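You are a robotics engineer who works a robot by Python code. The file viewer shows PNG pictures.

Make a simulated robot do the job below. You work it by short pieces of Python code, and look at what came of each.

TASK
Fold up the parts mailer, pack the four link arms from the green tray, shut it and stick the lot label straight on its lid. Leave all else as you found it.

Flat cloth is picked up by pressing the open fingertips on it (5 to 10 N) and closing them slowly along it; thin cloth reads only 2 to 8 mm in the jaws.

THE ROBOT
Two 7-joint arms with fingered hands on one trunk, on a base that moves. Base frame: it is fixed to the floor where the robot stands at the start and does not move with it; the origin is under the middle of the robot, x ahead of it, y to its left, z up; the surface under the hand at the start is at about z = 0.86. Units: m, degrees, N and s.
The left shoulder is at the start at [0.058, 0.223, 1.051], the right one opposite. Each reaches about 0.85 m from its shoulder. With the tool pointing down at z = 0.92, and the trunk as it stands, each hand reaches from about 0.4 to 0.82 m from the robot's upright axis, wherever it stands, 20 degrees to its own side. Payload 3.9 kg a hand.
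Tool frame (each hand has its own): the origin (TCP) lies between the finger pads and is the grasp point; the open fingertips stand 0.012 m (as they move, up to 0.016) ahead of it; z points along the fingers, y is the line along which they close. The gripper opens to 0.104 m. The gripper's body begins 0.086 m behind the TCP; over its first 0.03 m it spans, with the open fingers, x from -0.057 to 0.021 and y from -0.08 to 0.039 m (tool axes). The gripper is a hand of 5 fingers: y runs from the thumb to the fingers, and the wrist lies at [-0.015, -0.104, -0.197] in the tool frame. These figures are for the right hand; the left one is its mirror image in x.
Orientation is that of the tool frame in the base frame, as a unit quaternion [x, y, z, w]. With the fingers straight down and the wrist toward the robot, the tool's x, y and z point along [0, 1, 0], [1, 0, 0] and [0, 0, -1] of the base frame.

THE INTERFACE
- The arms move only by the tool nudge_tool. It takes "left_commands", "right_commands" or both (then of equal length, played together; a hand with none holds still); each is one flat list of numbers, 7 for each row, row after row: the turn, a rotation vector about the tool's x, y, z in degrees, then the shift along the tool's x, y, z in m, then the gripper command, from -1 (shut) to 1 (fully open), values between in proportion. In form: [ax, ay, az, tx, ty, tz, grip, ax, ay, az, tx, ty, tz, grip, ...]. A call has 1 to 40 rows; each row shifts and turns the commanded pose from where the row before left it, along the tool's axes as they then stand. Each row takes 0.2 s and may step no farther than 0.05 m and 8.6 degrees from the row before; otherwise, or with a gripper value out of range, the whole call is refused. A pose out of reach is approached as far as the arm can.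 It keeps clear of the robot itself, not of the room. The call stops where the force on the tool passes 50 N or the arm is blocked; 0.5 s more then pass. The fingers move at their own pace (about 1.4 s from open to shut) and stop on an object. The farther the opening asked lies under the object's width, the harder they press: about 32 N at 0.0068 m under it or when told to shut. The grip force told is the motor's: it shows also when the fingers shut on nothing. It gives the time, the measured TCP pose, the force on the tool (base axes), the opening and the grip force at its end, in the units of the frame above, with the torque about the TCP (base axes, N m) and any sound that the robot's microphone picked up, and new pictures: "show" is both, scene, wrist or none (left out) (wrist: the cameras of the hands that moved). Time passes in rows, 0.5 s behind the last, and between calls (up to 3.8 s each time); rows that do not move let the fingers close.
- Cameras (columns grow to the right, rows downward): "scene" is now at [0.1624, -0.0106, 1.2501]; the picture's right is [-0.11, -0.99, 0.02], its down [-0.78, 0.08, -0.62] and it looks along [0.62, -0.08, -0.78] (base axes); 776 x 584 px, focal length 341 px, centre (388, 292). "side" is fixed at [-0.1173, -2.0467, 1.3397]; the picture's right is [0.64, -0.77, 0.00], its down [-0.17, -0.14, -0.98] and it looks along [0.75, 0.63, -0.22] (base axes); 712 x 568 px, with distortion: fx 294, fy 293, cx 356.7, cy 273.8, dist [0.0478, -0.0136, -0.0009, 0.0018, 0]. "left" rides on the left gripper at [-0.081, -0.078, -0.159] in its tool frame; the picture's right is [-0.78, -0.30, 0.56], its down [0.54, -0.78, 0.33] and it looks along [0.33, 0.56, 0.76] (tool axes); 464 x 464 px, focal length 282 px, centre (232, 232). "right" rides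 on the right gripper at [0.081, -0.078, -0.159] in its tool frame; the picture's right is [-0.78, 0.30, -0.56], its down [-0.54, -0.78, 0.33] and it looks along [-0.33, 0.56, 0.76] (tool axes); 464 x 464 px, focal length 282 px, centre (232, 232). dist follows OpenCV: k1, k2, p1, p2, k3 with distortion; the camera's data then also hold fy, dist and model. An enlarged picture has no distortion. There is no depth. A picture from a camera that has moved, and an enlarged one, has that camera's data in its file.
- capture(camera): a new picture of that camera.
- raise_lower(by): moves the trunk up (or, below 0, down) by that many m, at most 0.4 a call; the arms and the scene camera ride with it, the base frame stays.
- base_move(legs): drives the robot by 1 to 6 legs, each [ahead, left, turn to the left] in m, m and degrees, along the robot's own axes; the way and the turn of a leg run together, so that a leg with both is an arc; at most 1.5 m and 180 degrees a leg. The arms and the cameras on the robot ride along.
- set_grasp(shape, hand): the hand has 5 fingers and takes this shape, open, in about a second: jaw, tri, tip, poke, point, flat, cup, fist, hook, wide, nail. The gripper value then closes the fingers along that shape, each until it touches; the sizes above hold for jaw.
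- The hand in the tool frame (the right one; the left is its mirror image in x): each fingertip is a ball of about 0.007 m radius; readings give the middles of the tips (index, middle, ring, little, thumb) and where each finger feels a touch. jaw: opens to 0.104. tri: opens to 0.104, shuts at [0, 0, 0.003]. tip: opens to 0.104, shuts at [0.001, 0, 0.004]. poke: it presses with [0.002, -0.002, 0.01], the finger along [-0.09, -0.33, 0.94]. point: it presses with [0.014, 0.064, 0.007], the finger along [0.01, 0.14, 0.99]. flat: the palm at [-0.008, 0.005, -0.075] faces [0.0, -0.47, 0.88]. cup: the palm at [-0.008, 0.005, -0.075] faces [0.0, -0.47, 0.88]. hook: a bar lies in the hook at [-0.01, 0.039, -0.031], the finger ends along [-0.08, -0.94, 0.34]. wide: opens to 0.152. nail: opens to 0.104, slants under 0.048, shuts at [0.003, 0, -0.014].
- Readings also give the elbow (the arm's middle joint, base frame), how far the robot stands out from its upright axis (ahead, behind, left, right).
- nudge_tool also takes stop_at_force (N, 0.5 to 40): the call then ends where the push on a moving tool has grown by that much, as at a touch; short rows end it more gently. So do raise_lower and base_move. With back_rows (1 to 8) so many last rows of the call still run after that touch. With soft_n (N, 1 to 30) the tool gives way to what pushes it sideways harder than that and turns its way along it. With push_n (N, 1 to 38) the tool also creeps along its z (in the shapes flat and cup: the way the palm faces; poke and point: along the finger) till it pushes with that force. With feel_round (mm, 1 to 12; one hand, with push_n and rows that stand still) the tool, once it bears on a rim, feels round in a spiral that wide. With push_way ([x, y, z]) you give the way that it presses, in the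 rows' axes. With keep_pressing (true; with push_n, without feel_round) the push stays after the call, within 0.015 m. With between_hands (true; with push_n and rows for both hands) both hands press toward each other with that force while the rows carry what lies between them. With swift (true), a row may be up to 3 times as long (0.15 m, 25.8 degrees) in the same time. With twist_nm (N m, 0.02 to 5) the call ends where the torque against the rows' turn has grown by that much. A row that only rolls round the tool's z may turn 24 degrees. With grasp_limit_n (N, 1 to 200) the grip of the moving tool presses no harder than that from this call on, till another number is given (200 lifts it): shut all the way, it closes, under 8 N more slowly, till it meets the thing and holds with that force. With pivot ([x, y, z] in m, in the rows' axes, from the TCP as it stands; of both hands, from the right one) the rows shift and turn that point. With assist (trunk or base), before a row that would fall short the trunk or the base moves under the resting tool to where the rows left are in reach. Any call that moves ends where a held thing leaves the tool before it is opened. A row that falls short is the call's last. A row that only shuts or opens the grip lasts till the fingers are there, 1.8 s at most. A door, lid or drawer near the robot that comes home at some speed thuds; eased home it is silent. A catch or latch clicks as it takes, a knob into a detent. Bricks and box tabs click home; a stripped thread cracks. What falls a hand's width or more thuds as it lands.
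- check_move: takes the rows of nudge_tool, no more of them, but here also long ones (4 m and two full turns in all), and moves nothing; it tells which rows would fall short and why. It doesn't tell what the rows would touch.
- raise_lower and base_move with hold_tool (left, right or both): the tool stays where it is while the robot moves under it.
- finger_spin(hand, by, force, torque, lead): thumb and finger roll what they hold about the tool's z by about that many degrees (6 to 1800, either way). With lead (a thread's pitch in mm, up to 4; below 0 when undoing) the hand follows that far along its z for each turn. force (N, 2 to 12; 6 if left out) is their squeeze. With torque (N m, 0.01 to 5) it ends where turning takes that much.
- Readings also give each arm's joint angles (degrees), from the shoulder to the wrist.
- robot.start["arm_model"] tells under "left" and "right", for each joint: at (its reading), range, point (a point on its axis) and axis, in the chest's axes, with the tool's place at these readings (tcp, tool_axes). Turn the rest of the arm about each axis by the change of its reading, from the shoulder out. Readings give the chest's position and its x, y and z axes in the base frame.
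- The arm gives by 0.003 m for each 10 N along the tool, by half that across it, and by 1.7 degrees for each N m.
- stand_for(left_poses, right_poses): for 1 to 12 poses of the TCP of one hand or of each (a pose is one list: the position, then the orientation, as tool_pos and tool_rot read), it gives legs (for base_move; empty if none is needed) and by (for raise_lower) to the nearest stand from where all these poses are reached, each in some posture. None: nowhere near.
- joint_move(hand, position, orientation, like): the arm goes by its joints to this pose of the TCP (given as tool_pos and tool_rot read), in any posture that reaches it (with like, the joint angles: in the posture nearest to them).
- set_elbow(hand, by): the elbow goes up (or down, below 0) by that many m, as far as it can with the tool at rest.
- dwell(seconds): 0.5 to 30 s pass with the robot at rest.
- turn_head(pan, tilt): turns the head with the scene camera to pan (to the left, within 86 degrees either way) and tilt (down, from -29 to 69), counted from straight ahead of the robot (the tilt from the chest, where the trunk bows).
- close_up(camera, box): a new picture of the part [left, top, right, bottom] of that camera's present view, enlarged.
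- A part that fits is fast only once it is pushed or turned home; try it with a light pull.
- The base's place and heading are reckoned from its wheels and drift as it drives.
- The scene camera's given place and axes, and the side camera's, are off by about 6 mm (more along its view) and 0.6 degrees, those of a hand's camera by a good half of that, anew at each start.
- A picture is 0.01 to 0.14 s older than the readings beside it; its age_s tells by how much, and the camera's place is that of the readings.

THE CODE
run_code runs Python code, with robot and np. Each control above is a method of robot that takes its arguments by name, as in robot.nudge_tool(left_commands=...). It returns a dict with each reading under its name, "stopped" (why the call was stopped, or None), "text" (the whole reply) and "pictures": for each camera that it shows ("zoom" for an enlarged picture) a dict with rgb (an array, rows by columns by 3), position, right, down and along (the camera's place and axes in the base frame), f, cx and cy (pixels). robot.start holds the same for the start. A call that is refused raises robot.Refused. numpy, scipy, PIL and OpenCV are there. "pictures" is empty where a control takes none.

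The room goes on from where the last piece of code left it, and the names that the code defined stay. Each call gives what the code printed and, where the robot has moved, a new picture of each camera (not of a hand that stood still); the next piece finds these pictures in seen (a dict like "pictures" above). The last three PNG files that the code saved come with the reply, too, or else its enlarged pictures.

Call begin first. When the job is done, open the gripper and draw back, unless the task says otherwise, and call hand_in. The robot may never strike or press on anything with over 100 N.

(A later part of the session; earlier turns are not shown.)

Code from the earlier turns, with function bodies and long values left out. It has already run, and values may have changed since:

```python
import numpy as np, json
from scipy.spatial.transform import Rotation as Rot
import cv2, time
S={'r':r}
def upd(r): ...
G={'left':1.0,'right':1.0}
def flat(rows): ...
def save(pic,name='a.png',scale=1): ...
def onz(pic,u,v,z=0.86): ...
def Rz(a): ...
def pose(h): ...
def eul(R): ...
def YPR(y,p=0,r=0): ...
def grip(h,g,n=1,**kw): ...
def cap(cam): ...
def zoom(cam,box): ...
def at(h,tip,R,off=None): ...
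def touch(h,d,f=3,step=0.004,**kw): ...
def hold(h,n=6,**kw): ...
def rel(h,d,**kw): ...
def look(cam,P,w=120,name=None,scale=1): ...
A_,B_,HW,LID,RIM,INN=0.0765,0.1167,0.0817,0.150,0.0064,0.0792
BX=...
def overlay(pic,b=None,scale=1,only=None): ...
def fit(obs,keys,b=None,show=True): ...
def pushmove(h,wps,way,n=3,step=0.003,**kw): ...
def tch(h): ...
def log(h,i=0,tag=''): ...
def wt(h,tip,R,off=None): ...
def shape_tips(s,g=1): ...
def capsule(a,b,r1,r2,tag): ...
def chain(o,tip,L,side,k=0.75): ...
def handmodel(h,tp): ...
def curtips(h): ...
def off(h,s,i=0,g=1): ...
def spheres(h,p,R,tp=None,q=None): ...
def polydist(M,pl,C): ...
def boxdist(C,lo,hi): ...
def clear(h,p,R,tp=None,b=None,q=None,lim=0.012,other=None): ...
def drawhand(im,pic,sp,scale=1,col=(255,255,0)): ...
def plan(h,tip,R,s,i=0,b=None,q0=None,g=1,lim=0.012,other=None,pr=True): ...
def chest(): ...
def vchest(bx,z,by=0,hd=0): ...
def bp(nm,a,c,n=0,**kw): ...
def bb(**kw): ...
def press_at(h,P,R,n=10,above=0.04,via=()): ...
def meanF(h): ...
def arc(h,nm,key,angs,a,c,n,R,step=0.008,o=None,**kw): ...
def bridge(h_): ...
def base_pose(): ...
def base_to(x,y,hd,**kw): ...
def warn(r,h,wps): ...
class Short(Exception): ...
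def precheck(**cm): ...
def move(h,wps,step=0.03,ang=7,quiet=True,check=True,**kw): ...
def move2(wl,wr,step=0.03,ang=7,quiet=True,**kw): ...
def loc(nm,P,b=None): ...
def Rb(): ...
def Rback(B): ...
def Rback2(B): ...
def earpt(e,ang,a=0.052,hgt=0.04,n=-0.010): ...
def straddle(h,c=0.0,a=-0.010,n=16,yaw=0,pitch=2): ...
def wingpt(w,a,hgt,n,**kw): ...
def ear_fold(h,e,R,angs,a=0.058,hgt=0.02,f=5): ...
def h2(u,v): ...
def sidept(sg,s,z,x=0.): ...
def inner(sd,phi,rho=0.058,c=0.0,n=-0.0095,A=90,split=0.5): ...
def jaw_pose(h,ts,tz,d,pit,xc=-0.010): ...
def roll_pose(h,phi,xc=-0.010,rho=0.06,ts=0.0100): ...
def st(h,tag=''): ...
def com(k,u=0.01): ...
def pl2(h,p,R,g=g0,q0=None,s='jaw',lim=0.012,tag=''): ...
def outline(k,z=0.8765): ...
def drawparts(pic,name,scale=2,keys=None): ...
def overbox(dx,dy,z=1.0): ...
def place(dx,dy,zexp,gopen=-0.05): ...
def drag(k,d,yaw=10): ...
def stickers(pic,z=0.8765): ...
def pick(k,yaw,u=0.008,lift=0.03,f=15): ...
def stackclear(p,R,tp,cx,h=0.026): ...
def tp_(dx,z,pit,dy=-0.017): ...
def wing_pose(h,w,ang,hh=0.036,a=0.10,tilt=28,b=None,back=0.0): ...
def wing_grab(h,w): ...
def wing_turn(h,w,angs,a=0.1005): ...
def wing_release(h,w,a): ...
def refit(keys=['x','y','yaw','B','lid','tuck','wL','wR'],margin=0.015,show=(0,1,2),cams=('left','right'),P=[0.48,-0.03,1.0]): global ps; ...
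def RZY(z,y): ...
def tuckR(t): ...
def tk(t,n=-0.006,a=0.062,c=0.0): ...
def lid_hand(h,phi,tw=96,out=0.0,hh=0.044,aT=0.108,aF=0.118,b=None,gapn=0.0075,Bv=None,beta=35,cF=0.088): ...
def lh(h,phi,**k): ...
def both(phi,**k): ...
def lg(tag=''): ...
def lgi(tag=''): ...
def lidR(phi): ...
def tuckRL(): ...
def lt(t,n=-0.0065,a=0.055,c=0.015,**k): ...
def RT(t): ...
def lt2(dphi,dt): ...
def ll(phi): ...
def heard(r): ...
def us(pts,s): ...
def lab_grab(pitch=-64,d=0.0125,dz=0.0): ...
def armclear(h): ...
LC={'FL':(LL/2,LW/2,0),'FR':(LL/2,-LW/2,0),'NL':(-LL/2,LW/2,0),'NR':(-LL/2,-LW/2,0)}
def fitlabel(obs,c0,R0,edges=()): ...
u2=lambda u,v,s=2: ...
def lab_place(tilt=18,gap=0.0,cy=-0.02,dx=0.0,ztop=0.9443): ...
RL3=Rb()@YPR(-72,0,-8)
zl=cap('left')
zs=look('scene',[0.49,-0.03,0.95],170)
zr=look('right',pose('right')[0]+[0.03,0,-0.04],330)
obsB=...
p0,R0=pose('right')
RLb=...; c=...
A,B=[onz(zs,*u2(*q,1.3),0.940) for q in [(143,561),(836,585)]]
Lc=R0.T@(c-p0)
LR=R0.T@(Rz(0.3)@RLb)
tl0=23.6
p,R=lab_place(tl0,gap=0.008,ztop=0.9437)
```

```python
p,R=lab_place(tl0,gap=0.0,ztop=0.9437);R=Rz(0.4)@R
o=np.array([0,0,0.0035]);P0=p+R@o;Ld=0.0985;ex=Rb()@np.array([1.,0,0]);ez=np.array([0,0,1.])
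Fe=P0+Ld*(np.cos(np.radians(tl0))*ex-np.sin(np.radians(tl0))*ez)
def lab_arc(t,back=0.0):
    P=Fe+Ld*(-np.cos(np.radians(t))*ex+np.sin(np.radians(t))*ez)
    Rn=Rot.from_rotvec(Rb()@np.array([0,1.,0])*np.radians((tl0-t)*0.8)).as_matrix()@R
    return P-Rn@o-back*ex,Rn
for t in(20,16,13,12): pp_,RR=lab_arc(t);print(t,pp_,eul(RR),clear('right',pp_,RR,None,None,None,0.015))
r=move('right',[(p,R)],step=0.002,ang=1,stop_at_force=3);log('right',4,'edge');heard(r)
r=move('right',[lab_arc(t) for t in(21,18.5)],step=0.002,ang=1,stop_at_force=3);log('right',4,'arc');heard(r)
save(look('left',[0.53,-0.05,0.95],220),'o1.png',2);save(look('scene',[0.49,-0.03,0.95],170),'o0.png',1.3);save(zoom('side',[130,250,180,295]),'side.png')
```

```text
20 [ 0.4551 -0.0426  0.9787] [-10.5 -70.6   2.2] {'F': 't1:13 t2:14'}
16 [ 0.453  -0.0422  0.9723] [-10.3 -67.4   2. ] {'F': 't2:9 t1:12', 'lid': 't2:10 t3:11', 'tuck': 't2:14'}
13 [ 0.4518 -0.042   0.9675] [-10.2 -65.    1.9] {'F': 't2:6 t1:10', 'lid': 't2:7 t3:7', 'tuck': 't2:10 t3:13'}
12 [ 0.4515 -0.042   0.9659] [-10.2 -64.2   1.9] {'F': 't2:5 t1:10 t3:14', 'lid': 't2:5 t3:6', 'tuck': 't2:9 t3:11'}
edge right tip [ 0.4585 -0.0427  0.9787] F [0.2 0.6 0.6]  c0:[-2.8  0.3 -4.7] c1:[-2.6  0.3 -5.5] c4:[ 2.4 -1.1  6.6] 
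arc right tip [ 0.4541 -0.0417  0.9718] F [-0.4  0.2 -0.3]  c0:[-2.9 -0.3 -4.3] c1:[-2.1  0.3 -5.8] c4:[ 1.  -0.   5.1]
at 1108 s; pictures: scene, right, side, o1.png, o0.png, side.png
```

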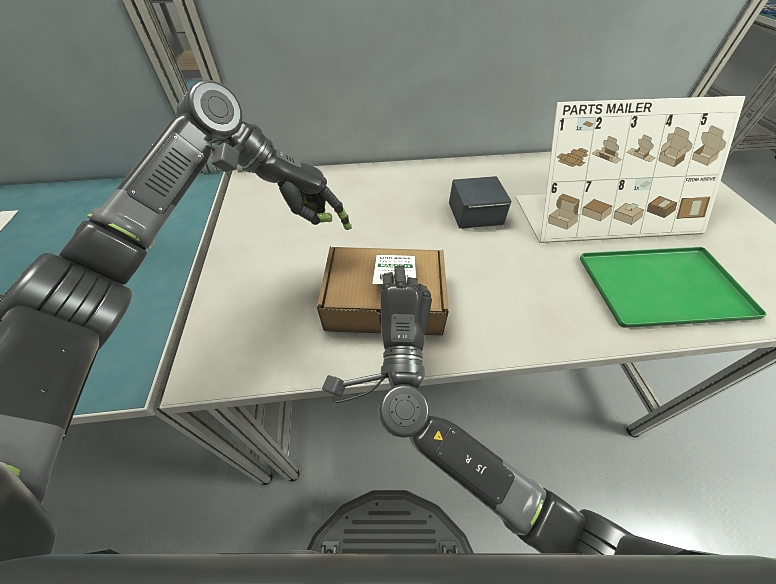

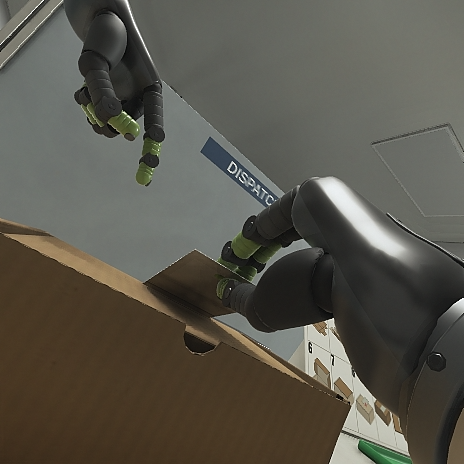

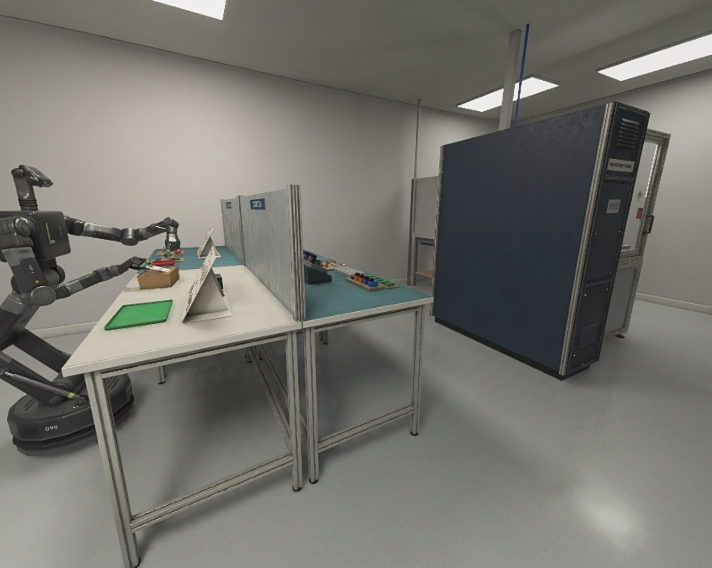

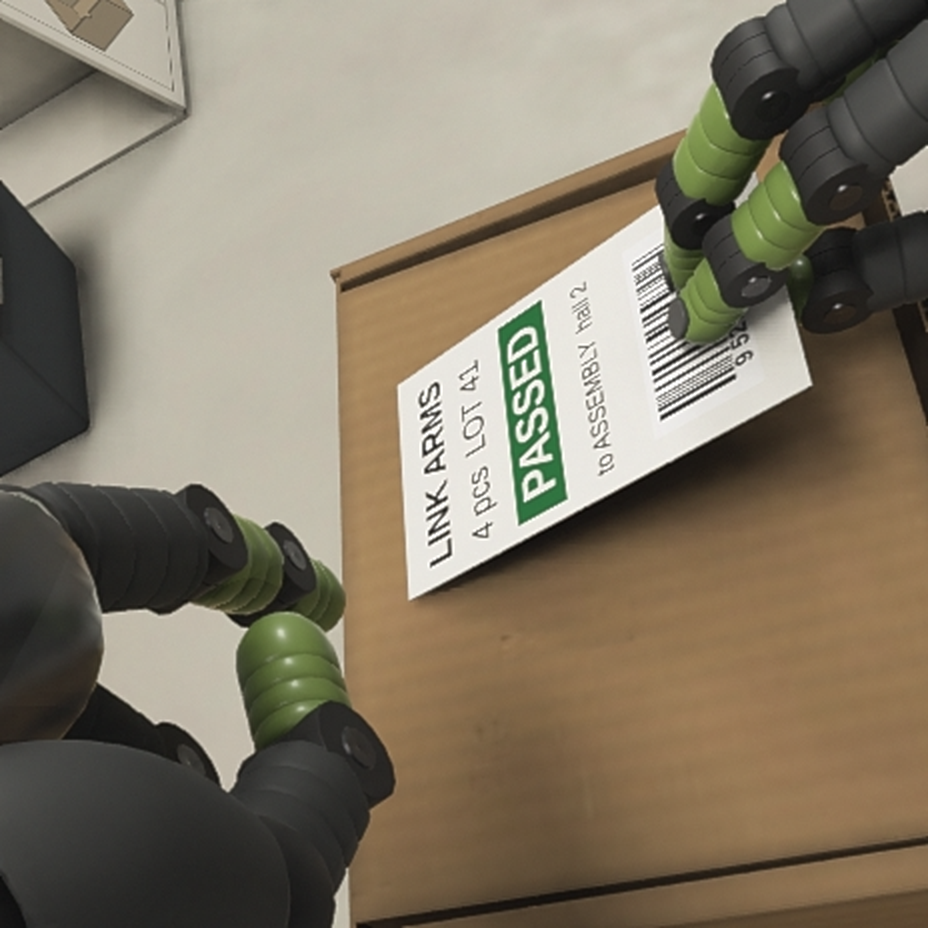

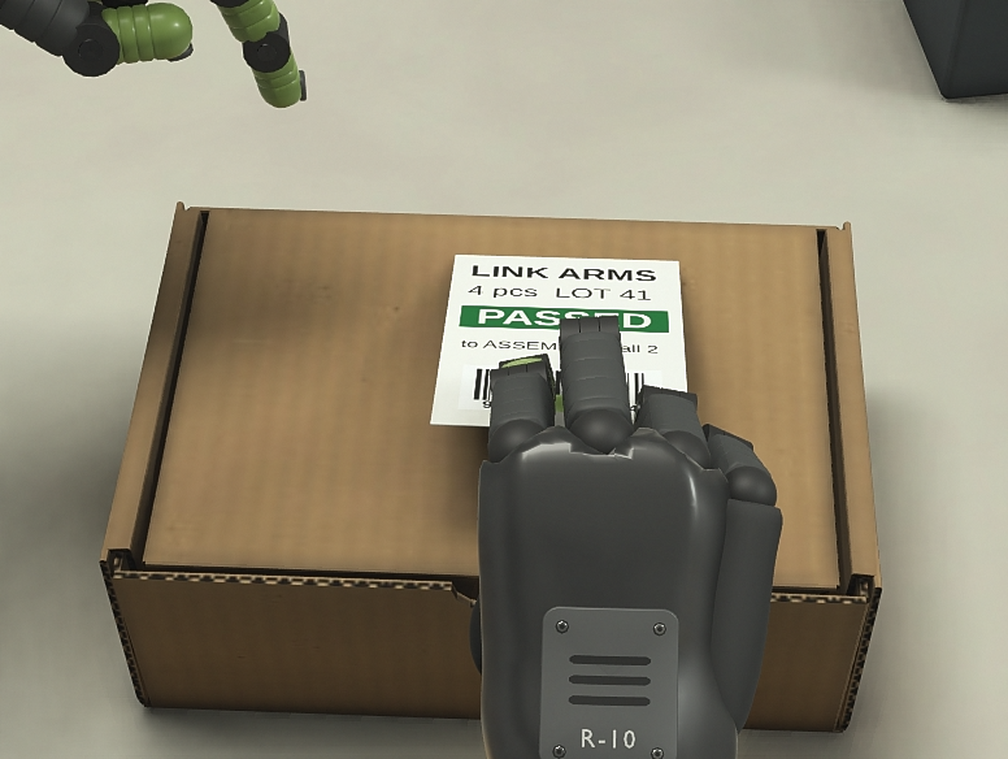

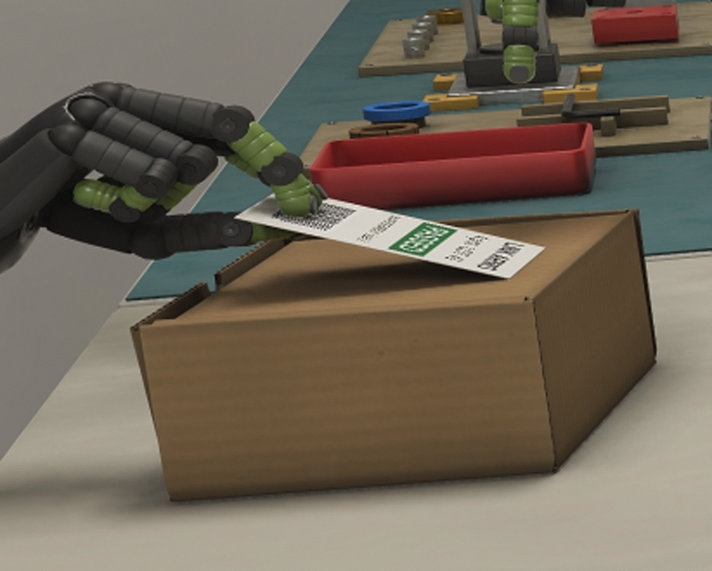

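```python
r=move('right',[lab_arc(t) for t in(16,14.5,13)],step=0.002,ang=1,stop_at_force=3);log('right',4,'arc');heard(r)
zs=look('scene',[0.49,-0.03,0.95],170);zl=look('left',[0.53,-0.05,0.95],220)
def whitequad(pic):
    im=pic['rgb'].astype(int);hsv=cv2.cvtColor(np.ascontiguousarray(pic['rgb']),cv2.COLOR_RGB2HSV);return hsv
save(zl,'o1.png',2);save(zs,'o0.png',1.3)
Pf=Fe+0.012*(-np.cos(np.radians(13))*ex+np.sin(np.radians(13))*ez);print(Pf,loc('lid',Pf))
plan('left',Pf+[0,0,0.0075],RL3,'point',other=spheres('right',*pose('right'),None,S['r']['right_joint angles']),lim=0.025)
```

```text
arc right tip [ 0.4501 -0.0418  0.9597] F [0.3 0.  0.6]  c0:[-1.8  0.1 -5.3] c1:[-1.5  0.  -5.2] c4:[ 1.3 -1.3  5. ] 
[ 0.5381 -0.0562  0.9466] [ 0.03   -0.0192 -0.004 ]
left [ 0.538 -0.056  0.954] [-81.2   0.   -8. ] [ 63  19 -51  65  83 -79 -39]  {'B': 'i3:25', 'lid': 'i3:3 i2:17'}
at 1110 s; pictures: scene, right, side, o1.png, o0.png
```

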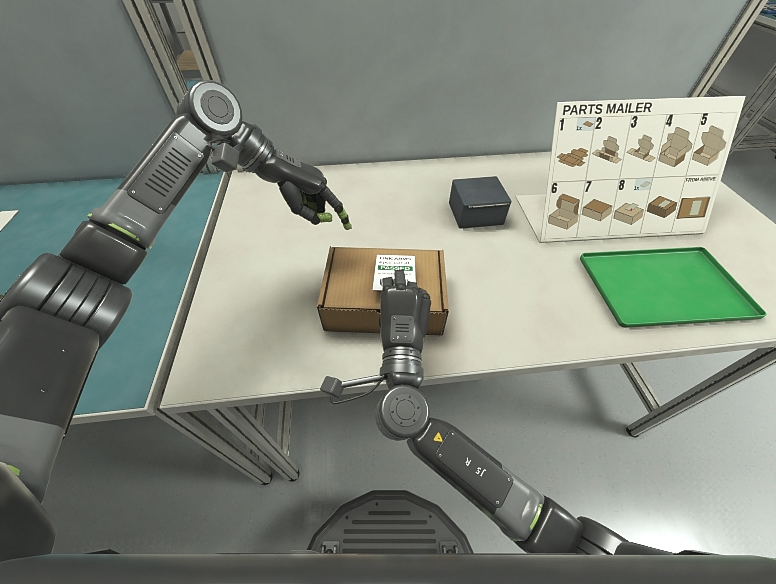

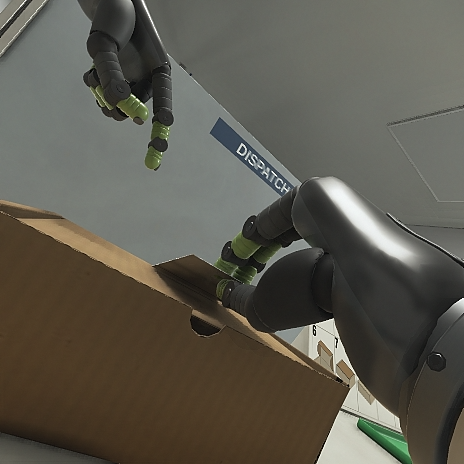

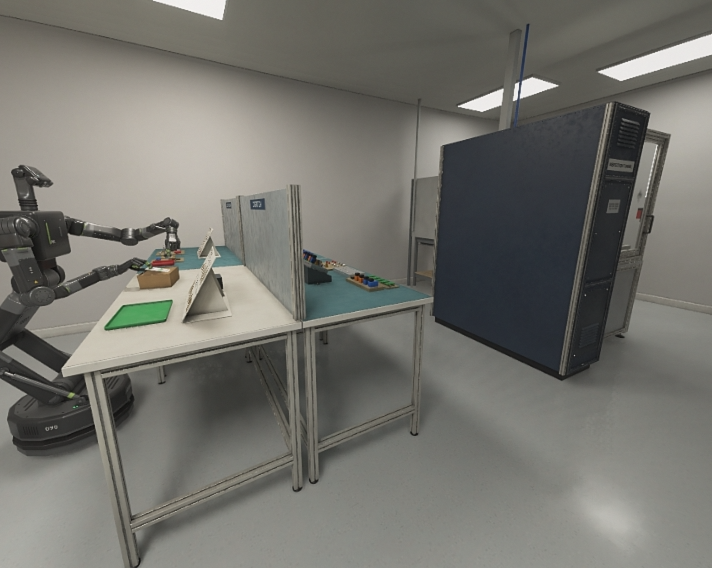

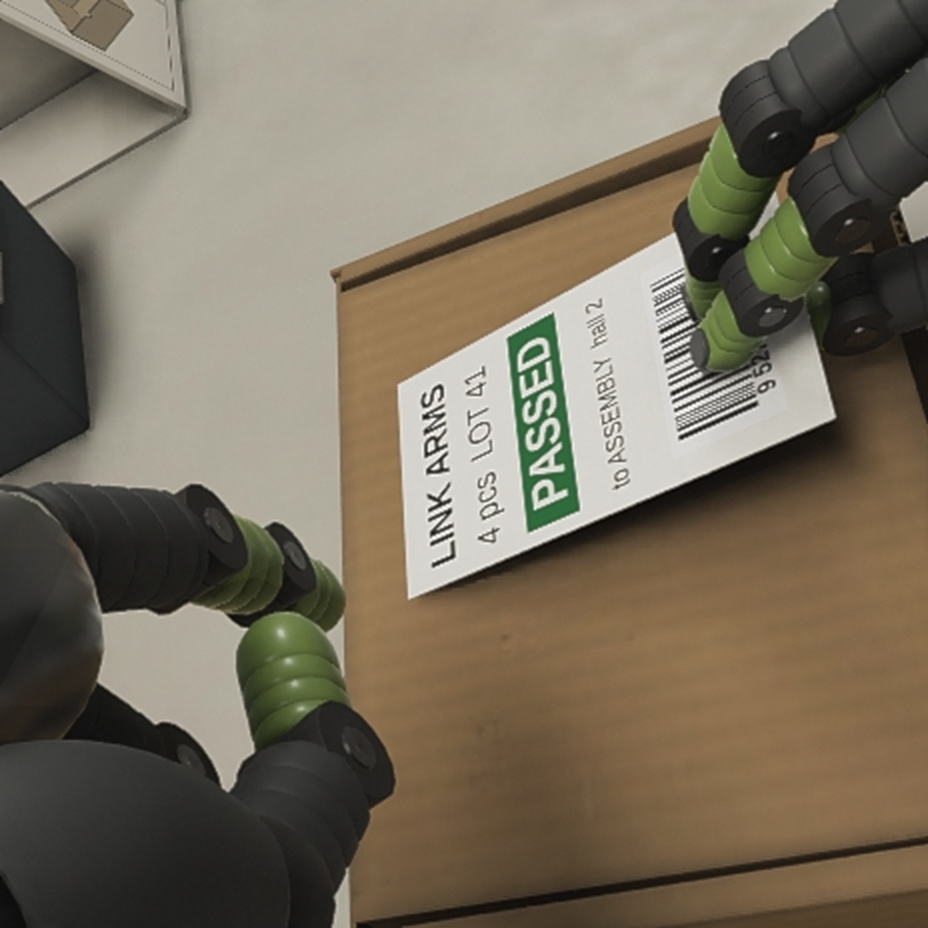

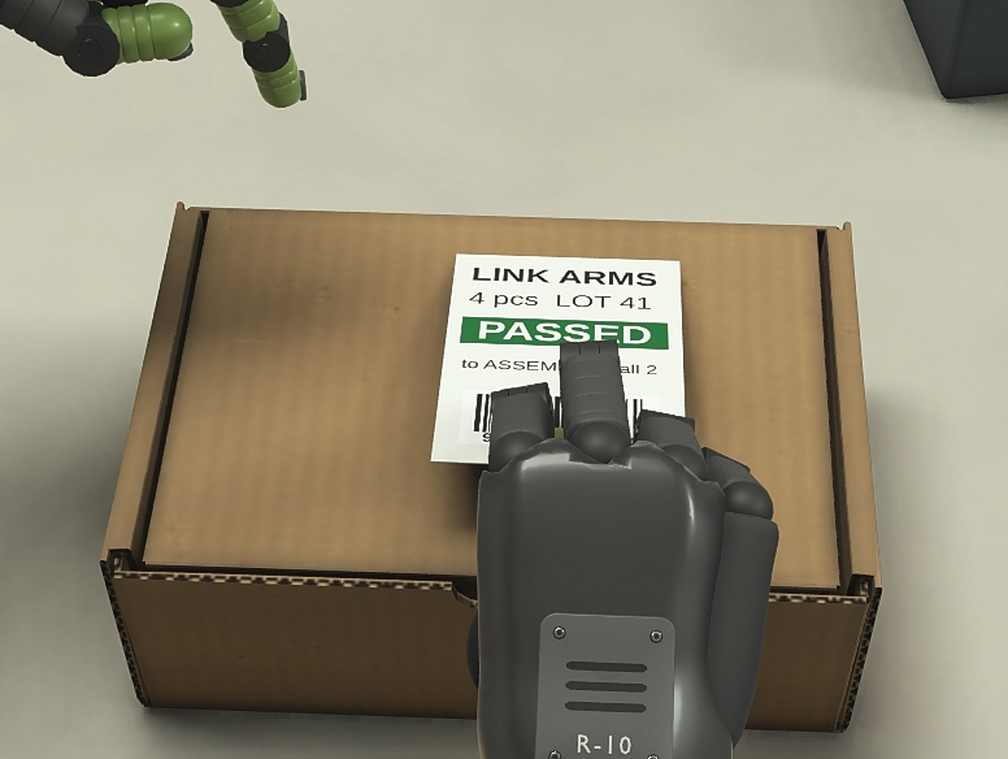

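```python
move('left',[at('left',Pf+[0,0.02,0.05],RL3),at('left',Pf+[0,0,0.022],RL3)],step=0.015)
move('left',[at('left',Pf+[0,0,0.013],RL3)],step=0.003);log('left',0,'above')
r=touch('left',[0,0,-0.01],1.5,step=0.0012);log('left',0,'touch');heard(r)
r=hold('left',2);log('left',0,'hold');log('right',4)
save(look('left',[0.52,-0.05,0.95],220),'o1.png',2);save(look('scene',[0.49,-0.03,0.95],170),'o0.png',1.3);save(zoom('side',[130,250,180,295]),'side.png')
```

```text
above left tip [ 0.5377 -0.0557  0.9604] F [-0.2  0.3  0.3]  
touch left tip [ 0.5388 -0.0573  0.9516] F [0.2 0.7 1.6]  c0:[-1.9  1.4 -4.1] stopped in row 9 (left hand): the force on the tool changed 
t 1116.7 stopped: None
  left p [0.5427 0.0078 0.949 ] ypr [-81.1  -0.2  -7.9] F [-0.6  1.   2.4] T [-0.14  0.02  0.02] w 0.0 ff 0.0 J [ 64  19 -52  65  84 -78 -39]
  > left_mean force: [-0.16, -0.15, 1.89]
  > left_still pressing with: 2
  > left_touch: [[-0.0139, 0.0628, 0.0065], -, -, -, -]
  > right_mean force: [-0.17, 0.02, -0.07]
  > right_touch: [[0.0088, 0.0006, 0.0051], [-0.0089, 0.0004, 0.0049], -, -, [0.0005, -0.0007, 0.0013]]
hold left tip [ 0.5392 -0.0569  0.951 ] F [-0.6  1.   2.4]  c0:[-1.4  0.4 -6.3] 
 right tip [ 0.4501 -0.0422  0.96  ] F [-0.3 -0.6  0.5]  c0:[-0.1 -0.9 -4.9] c1:[-0.4  0.4 -4.6] c4:[2.5 0.2 5.7]
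at 1117 s; pictures: scene, left, side, o1.png, o0.png, side.png
```

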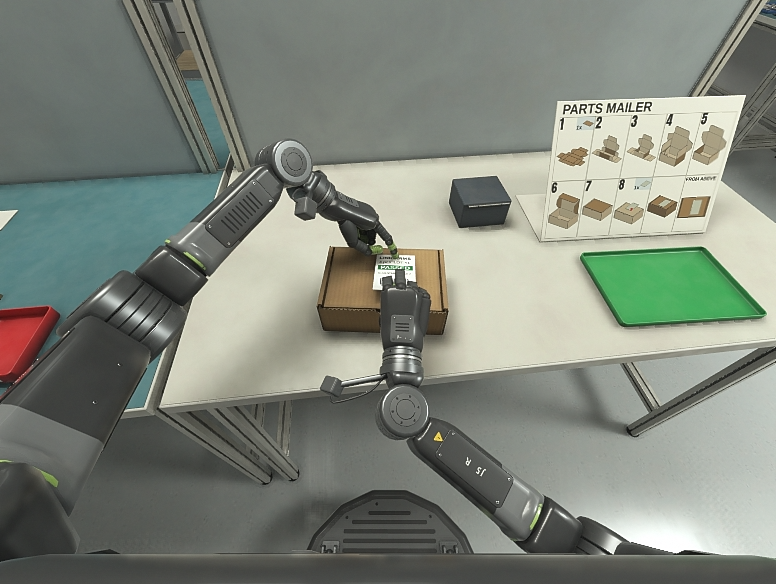

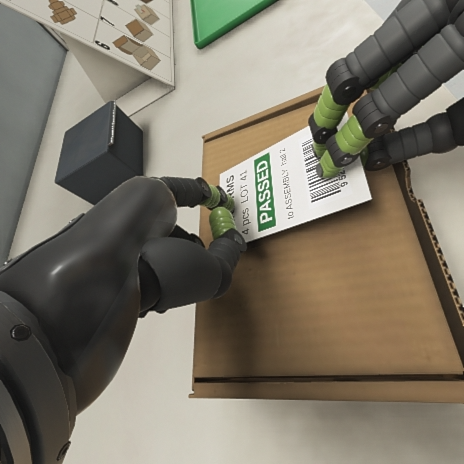

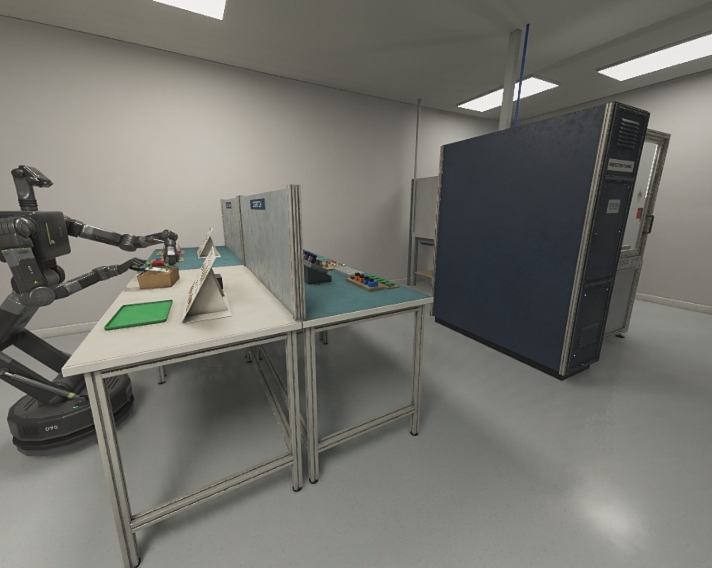

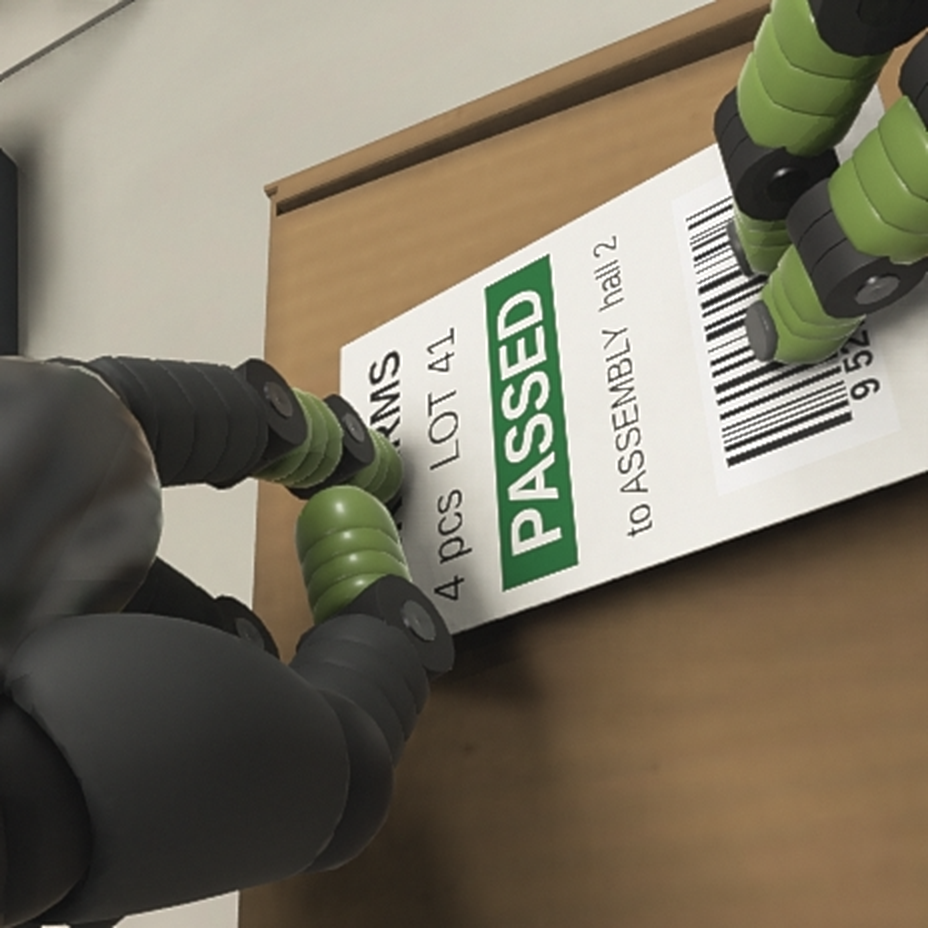

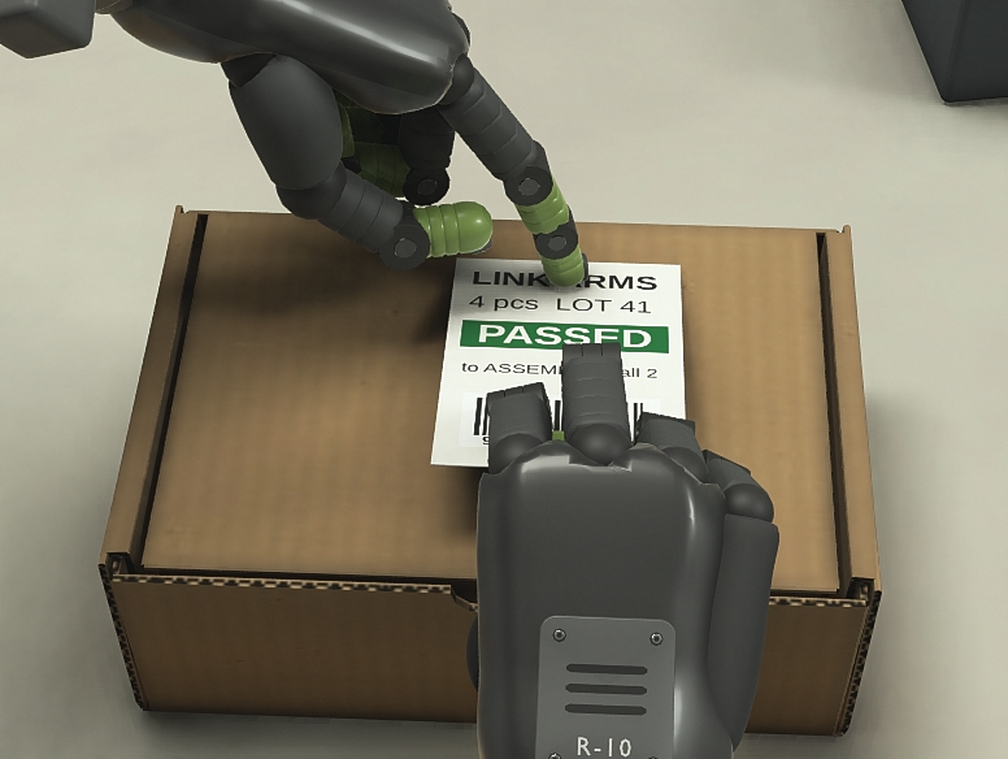

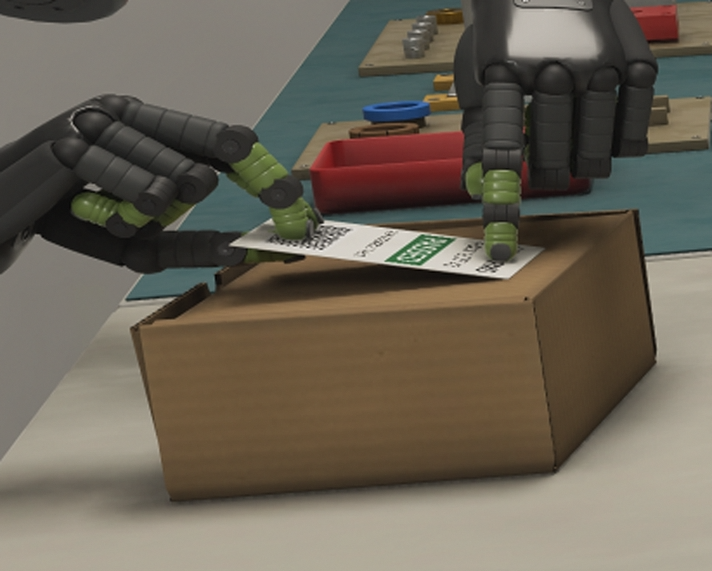

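```python
p0,R0=pose('right')
r=move('right',[(p0+[0,0,0.001],R0,-0.86)],step=0.002);r=grip('right',-0.86,2);log('right',4,'open');log('left',0);heard(r)
save(look('left',[0.49,-0.05,0.95],260),'o1.png',2)
r=move('right',[(p0+[0,0,0.001]-ex*0.012,R0)],step=0.002,stop_at_force=3);log('right',4,'back');heard(r)
save(zoom('side',[130,250,180,295]),'side.png')
r=move('right',[(p0+[0,0,0.001]-ex*0.035,R0)],step=0.002,stop_at_force=3);log('right',4,'back');log('left',0);heard(r)
save(look('scene',[0.49,-0.03,0.95],170),'o0.png',1.3)
```

```text
open right tip [ 0.4519 -0.0425  0.957 ] F [ 0.7  0.6 -0.7]  
 left tip [ 0.5385 -0.0572  0.9511] F [0.2 0.1 0.8]  c0:[-1.7  0.  -6.4] 
back right tip [ 0.4389 -0.0402  0.9576] F [-0.3  0.1 -0.2]  
back right tip [ 0.415  -0.0366  0.9572] F [ 0.3 -0.7  0.2]  
 left tip [ 0.5384 -0.056   0.9495] F [-0.3 -0.2  1.7]  c0:[ 1.3 -0.  -6.3]
at 1124 s; pictures: scene, right, side, o1.png, side.png, o0.png
```

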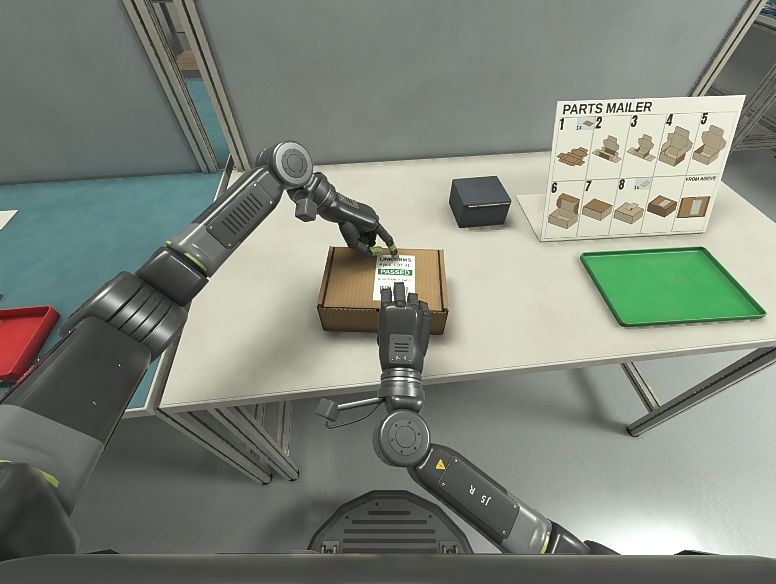

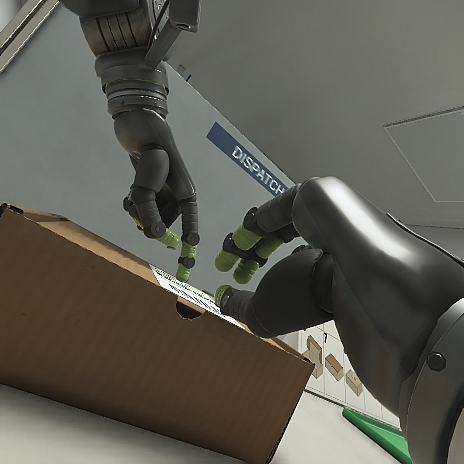

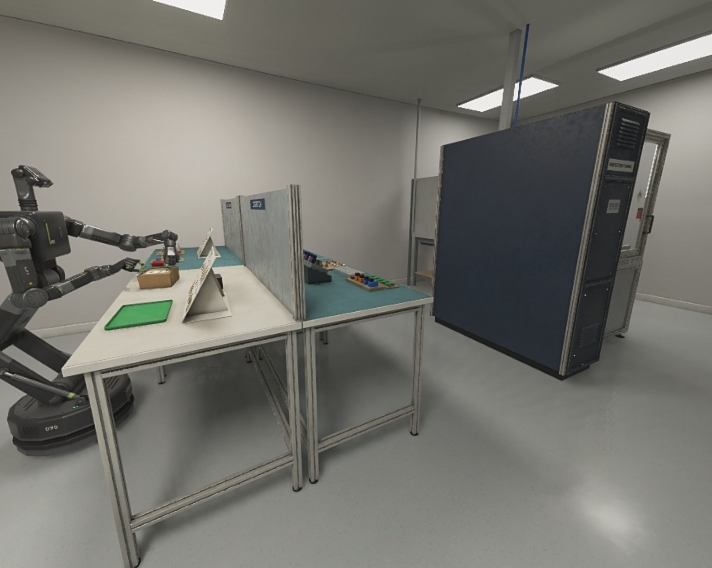

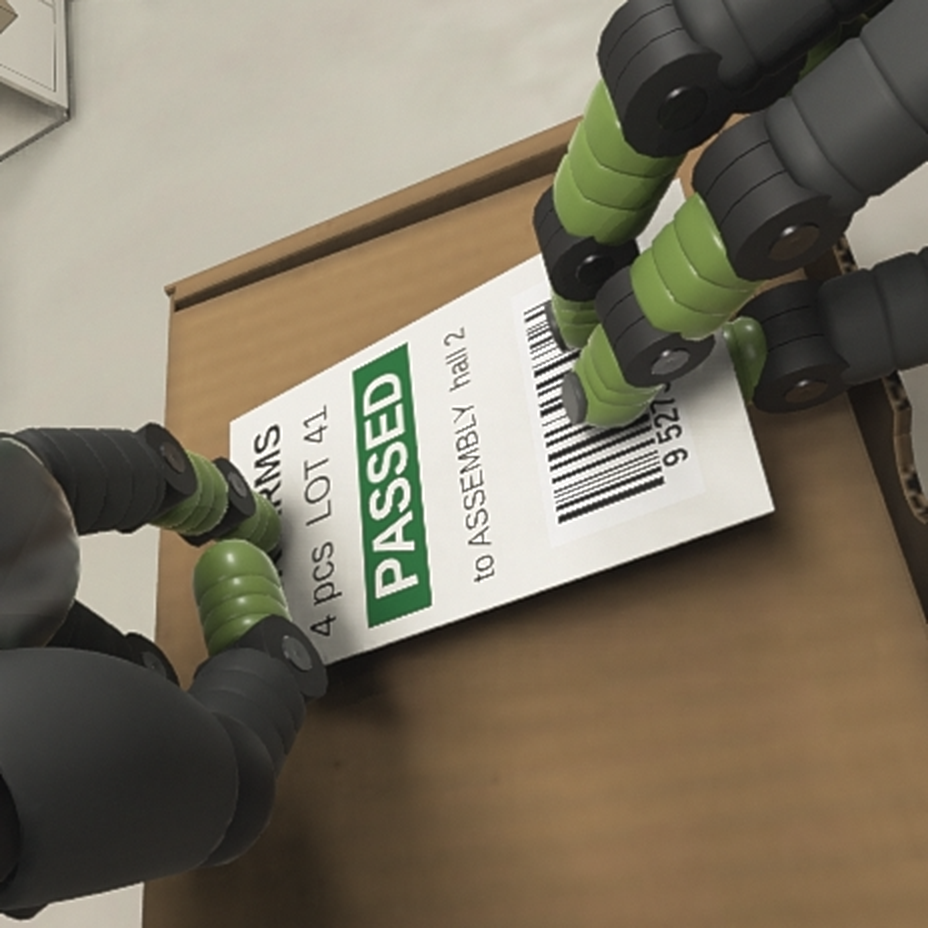

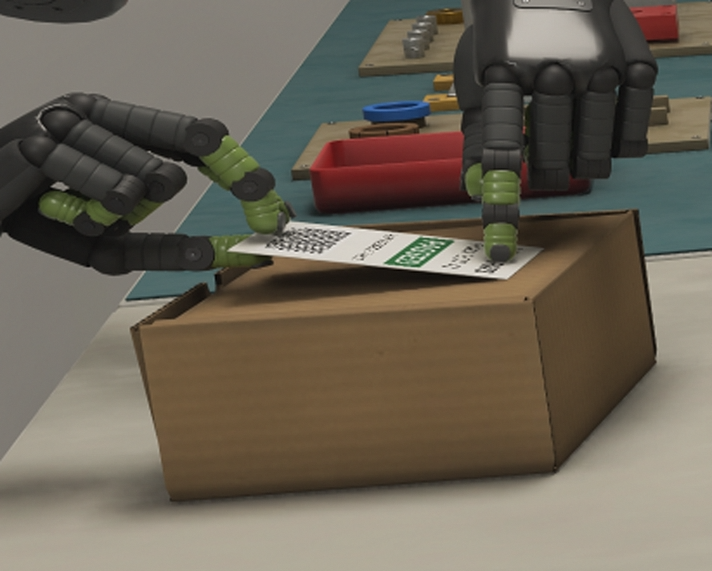

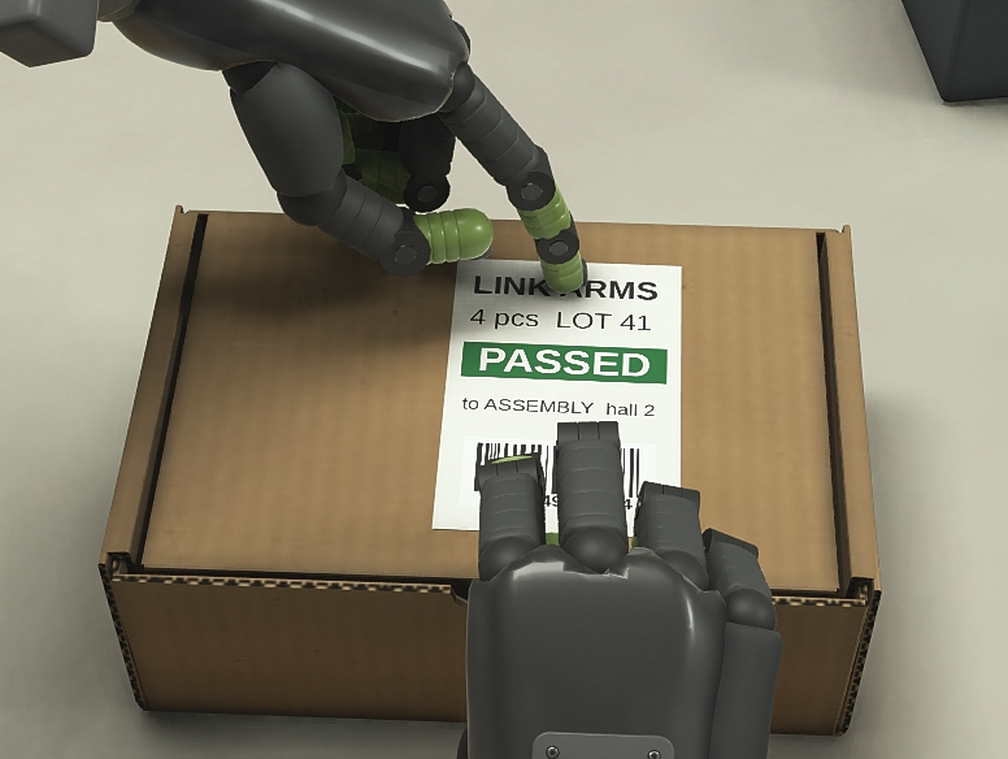

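```python
move('right',[(pose('right')[0]-ex*0.015+[0,0,0.03],pose('right')[1]),((0.42,-0.16,1.04),YPR(0,-58)),((0.44,-0.28,1.06),YPR(10,-35))],step=0.02,ang=5)
def press_here(n,rows=9):
    r=upd(robot.nudge_tool(left_commands=flat([[0,0,0,0,0,0,G['left']]]*rows),push_n=n,push_way=[float(a) for a in pose('left')[1].T@np.array([0,0,-1.])]));heard(r);return r
r=press_here(8,12);log('left',0,'far end')
def press_pt(a,c,n=8):
    P=bp('lid',a,c,-0.0075)
    rel('left',[0,0,0.012],step=0.006)
    move('left',[at('left',P+[0,0,0.012],RL3),at('left',P+[0,0,0.005],RL3)],step=0.015)
    r=touch('left',[0,0,-0.012],2.5,step=0.002);heard(r)
    r=press_here(n,12);log('left',0,'%.3f %.3f'%(a,c))
press_pt(0.076,-0.02)
save(look('scene',[0.49,-0.03,0.95],170),'o0.png',1.3);save(zoom('side',[130,250,180,295]),'side.png')
```

```text
far end left tip [ 0.5375 -0.0597  0.9492] F [-0.2  1.4  8.2]  c0:[ 3.6 -4.1 -5.2] 
0.076 -0.020 left tip [ 0.4925 -0.0511  0.9478] F [-0.8  2.7  8.3]  c0:[ 1.4 -4.7 -5.6]
at 1138 s; pictures: scene, right, left, side, o0.png, side.png
```

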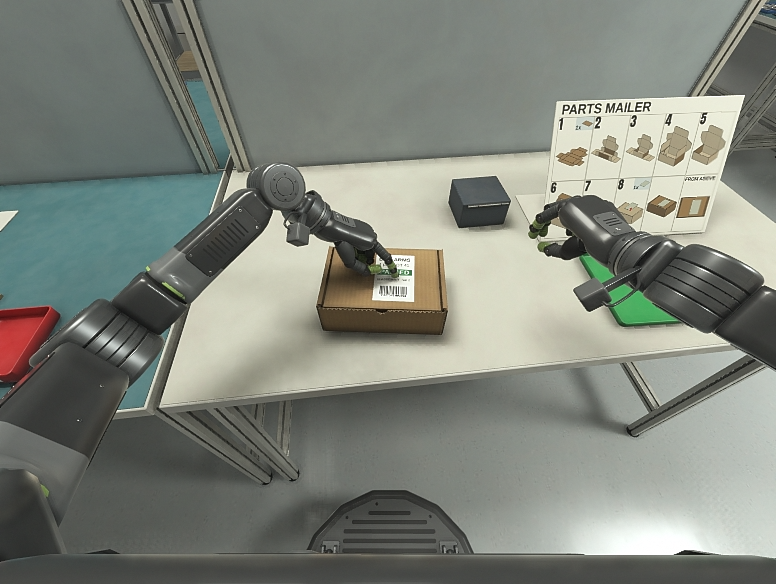

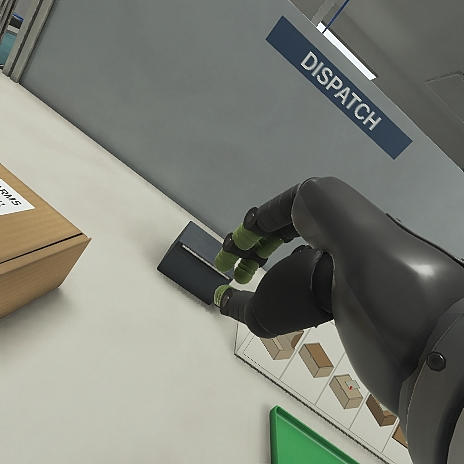

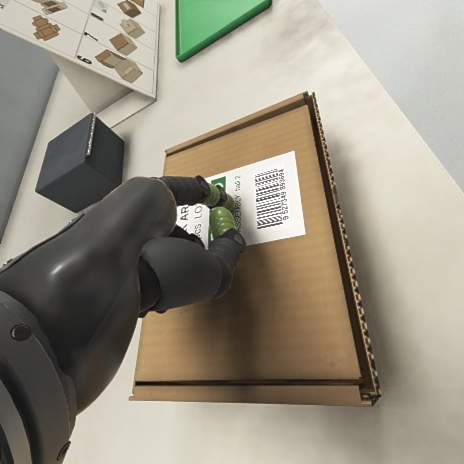

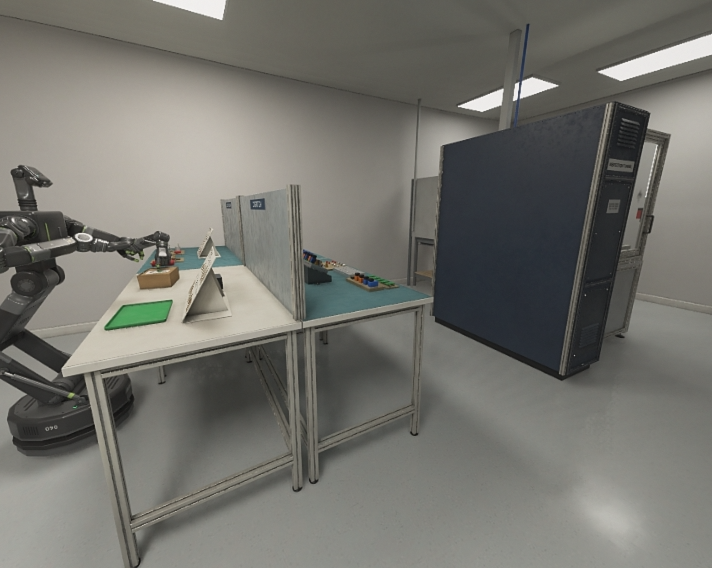

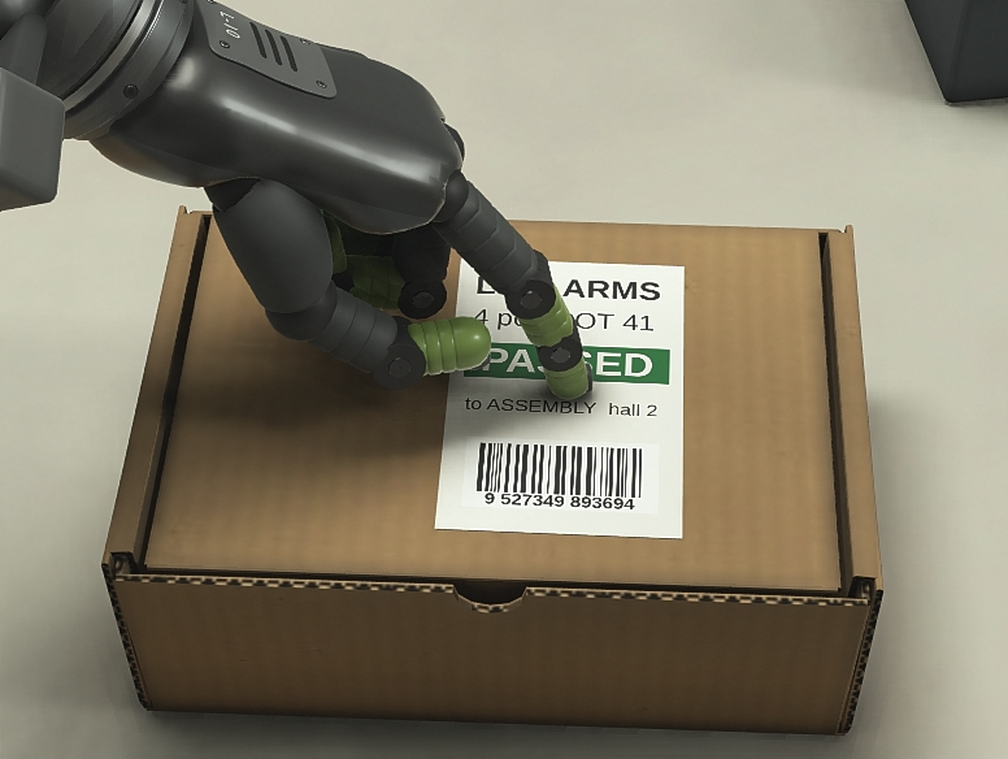

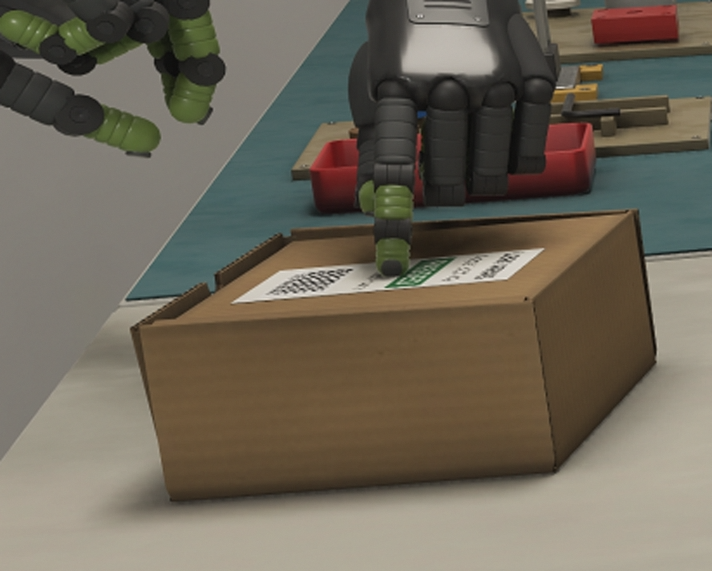

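```python
for a,c in((0.12,-0.02),(0.122,0.008),(0.076,0.008),(0.031,0.008),(0.031,-0.047),(0.076,-0.047),(0.122,-0.047),(0.099,-0.02),(0.054,-0.02)):
    press_pt(a,c)
rel('left',[0,0,0.015],step=0.006);move('left',[at('left',bp('lid',0.06,0.06,-0.13),RL3)],step=0.025)
save(look('scene',[0.49,-0.03,0.95],170),'o0.png',1.3);save(zoom('side',[130,250,180,295]),'side.png')
```

```text
0.120 -0.020 left tip [ 0.4496 -0.0447  0.9461] F [0.4 1.  8.1]  c0:[ 2.6 -4.8 -5.3] 
0.122 0.008 left tip [ 0.4527 -0.0193  0.9472] F [-0.6  1.5  8.6]  c0:[ 2.5 -4.6 -6.5] 
0.076 0.008 left tip [ 0.4983 -0.0244  0.9476] F [-0.6  1.4  7.5]  c0:[ 2.6 -5.1 -5.4] 
0.031 0.008 left tip [ 0.5424 -0.0316  0.9491] F [1.2 1.2 7.4]  c0:[ 2.7 -5.1 -5.7] 
  !! left off target by 0.006 None
0.031 -0.047 left tip [ 0.5304 -0.0862  0.9477] F [-0.6  1.2  7.6]  c0:[ 3.8 -4.9 -5.8] 
0.076 -0.047 left tip [ 0.4884 -0.0753  0.9467] F [0.5 1.7 8.8]  c0:[ 2.9 -3.  -5.2] 
0.122 -0.047 left tip [ 0.442  -0.0702  0.9452] F [-0.6  2.9  8.4]  c0:[ 4.  -4.1 -4.7] 
0.099 -0.020 left tip [ 0.4701 -0.0509  0.946 ] F [-0.7  1.7  8.9]  c0:[ 2.2 -3.5 -4.1] 
0.054 -0.020 left tip [ 0.5165 -0.0566  0.9485] F [-1.   0.6  8.3]  c0:[ 2.  -5.3 -5.4] 
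  !! left off target by 0.006 None
at 1199 s; pictures: scene, left, side, o0.png, side.png
```

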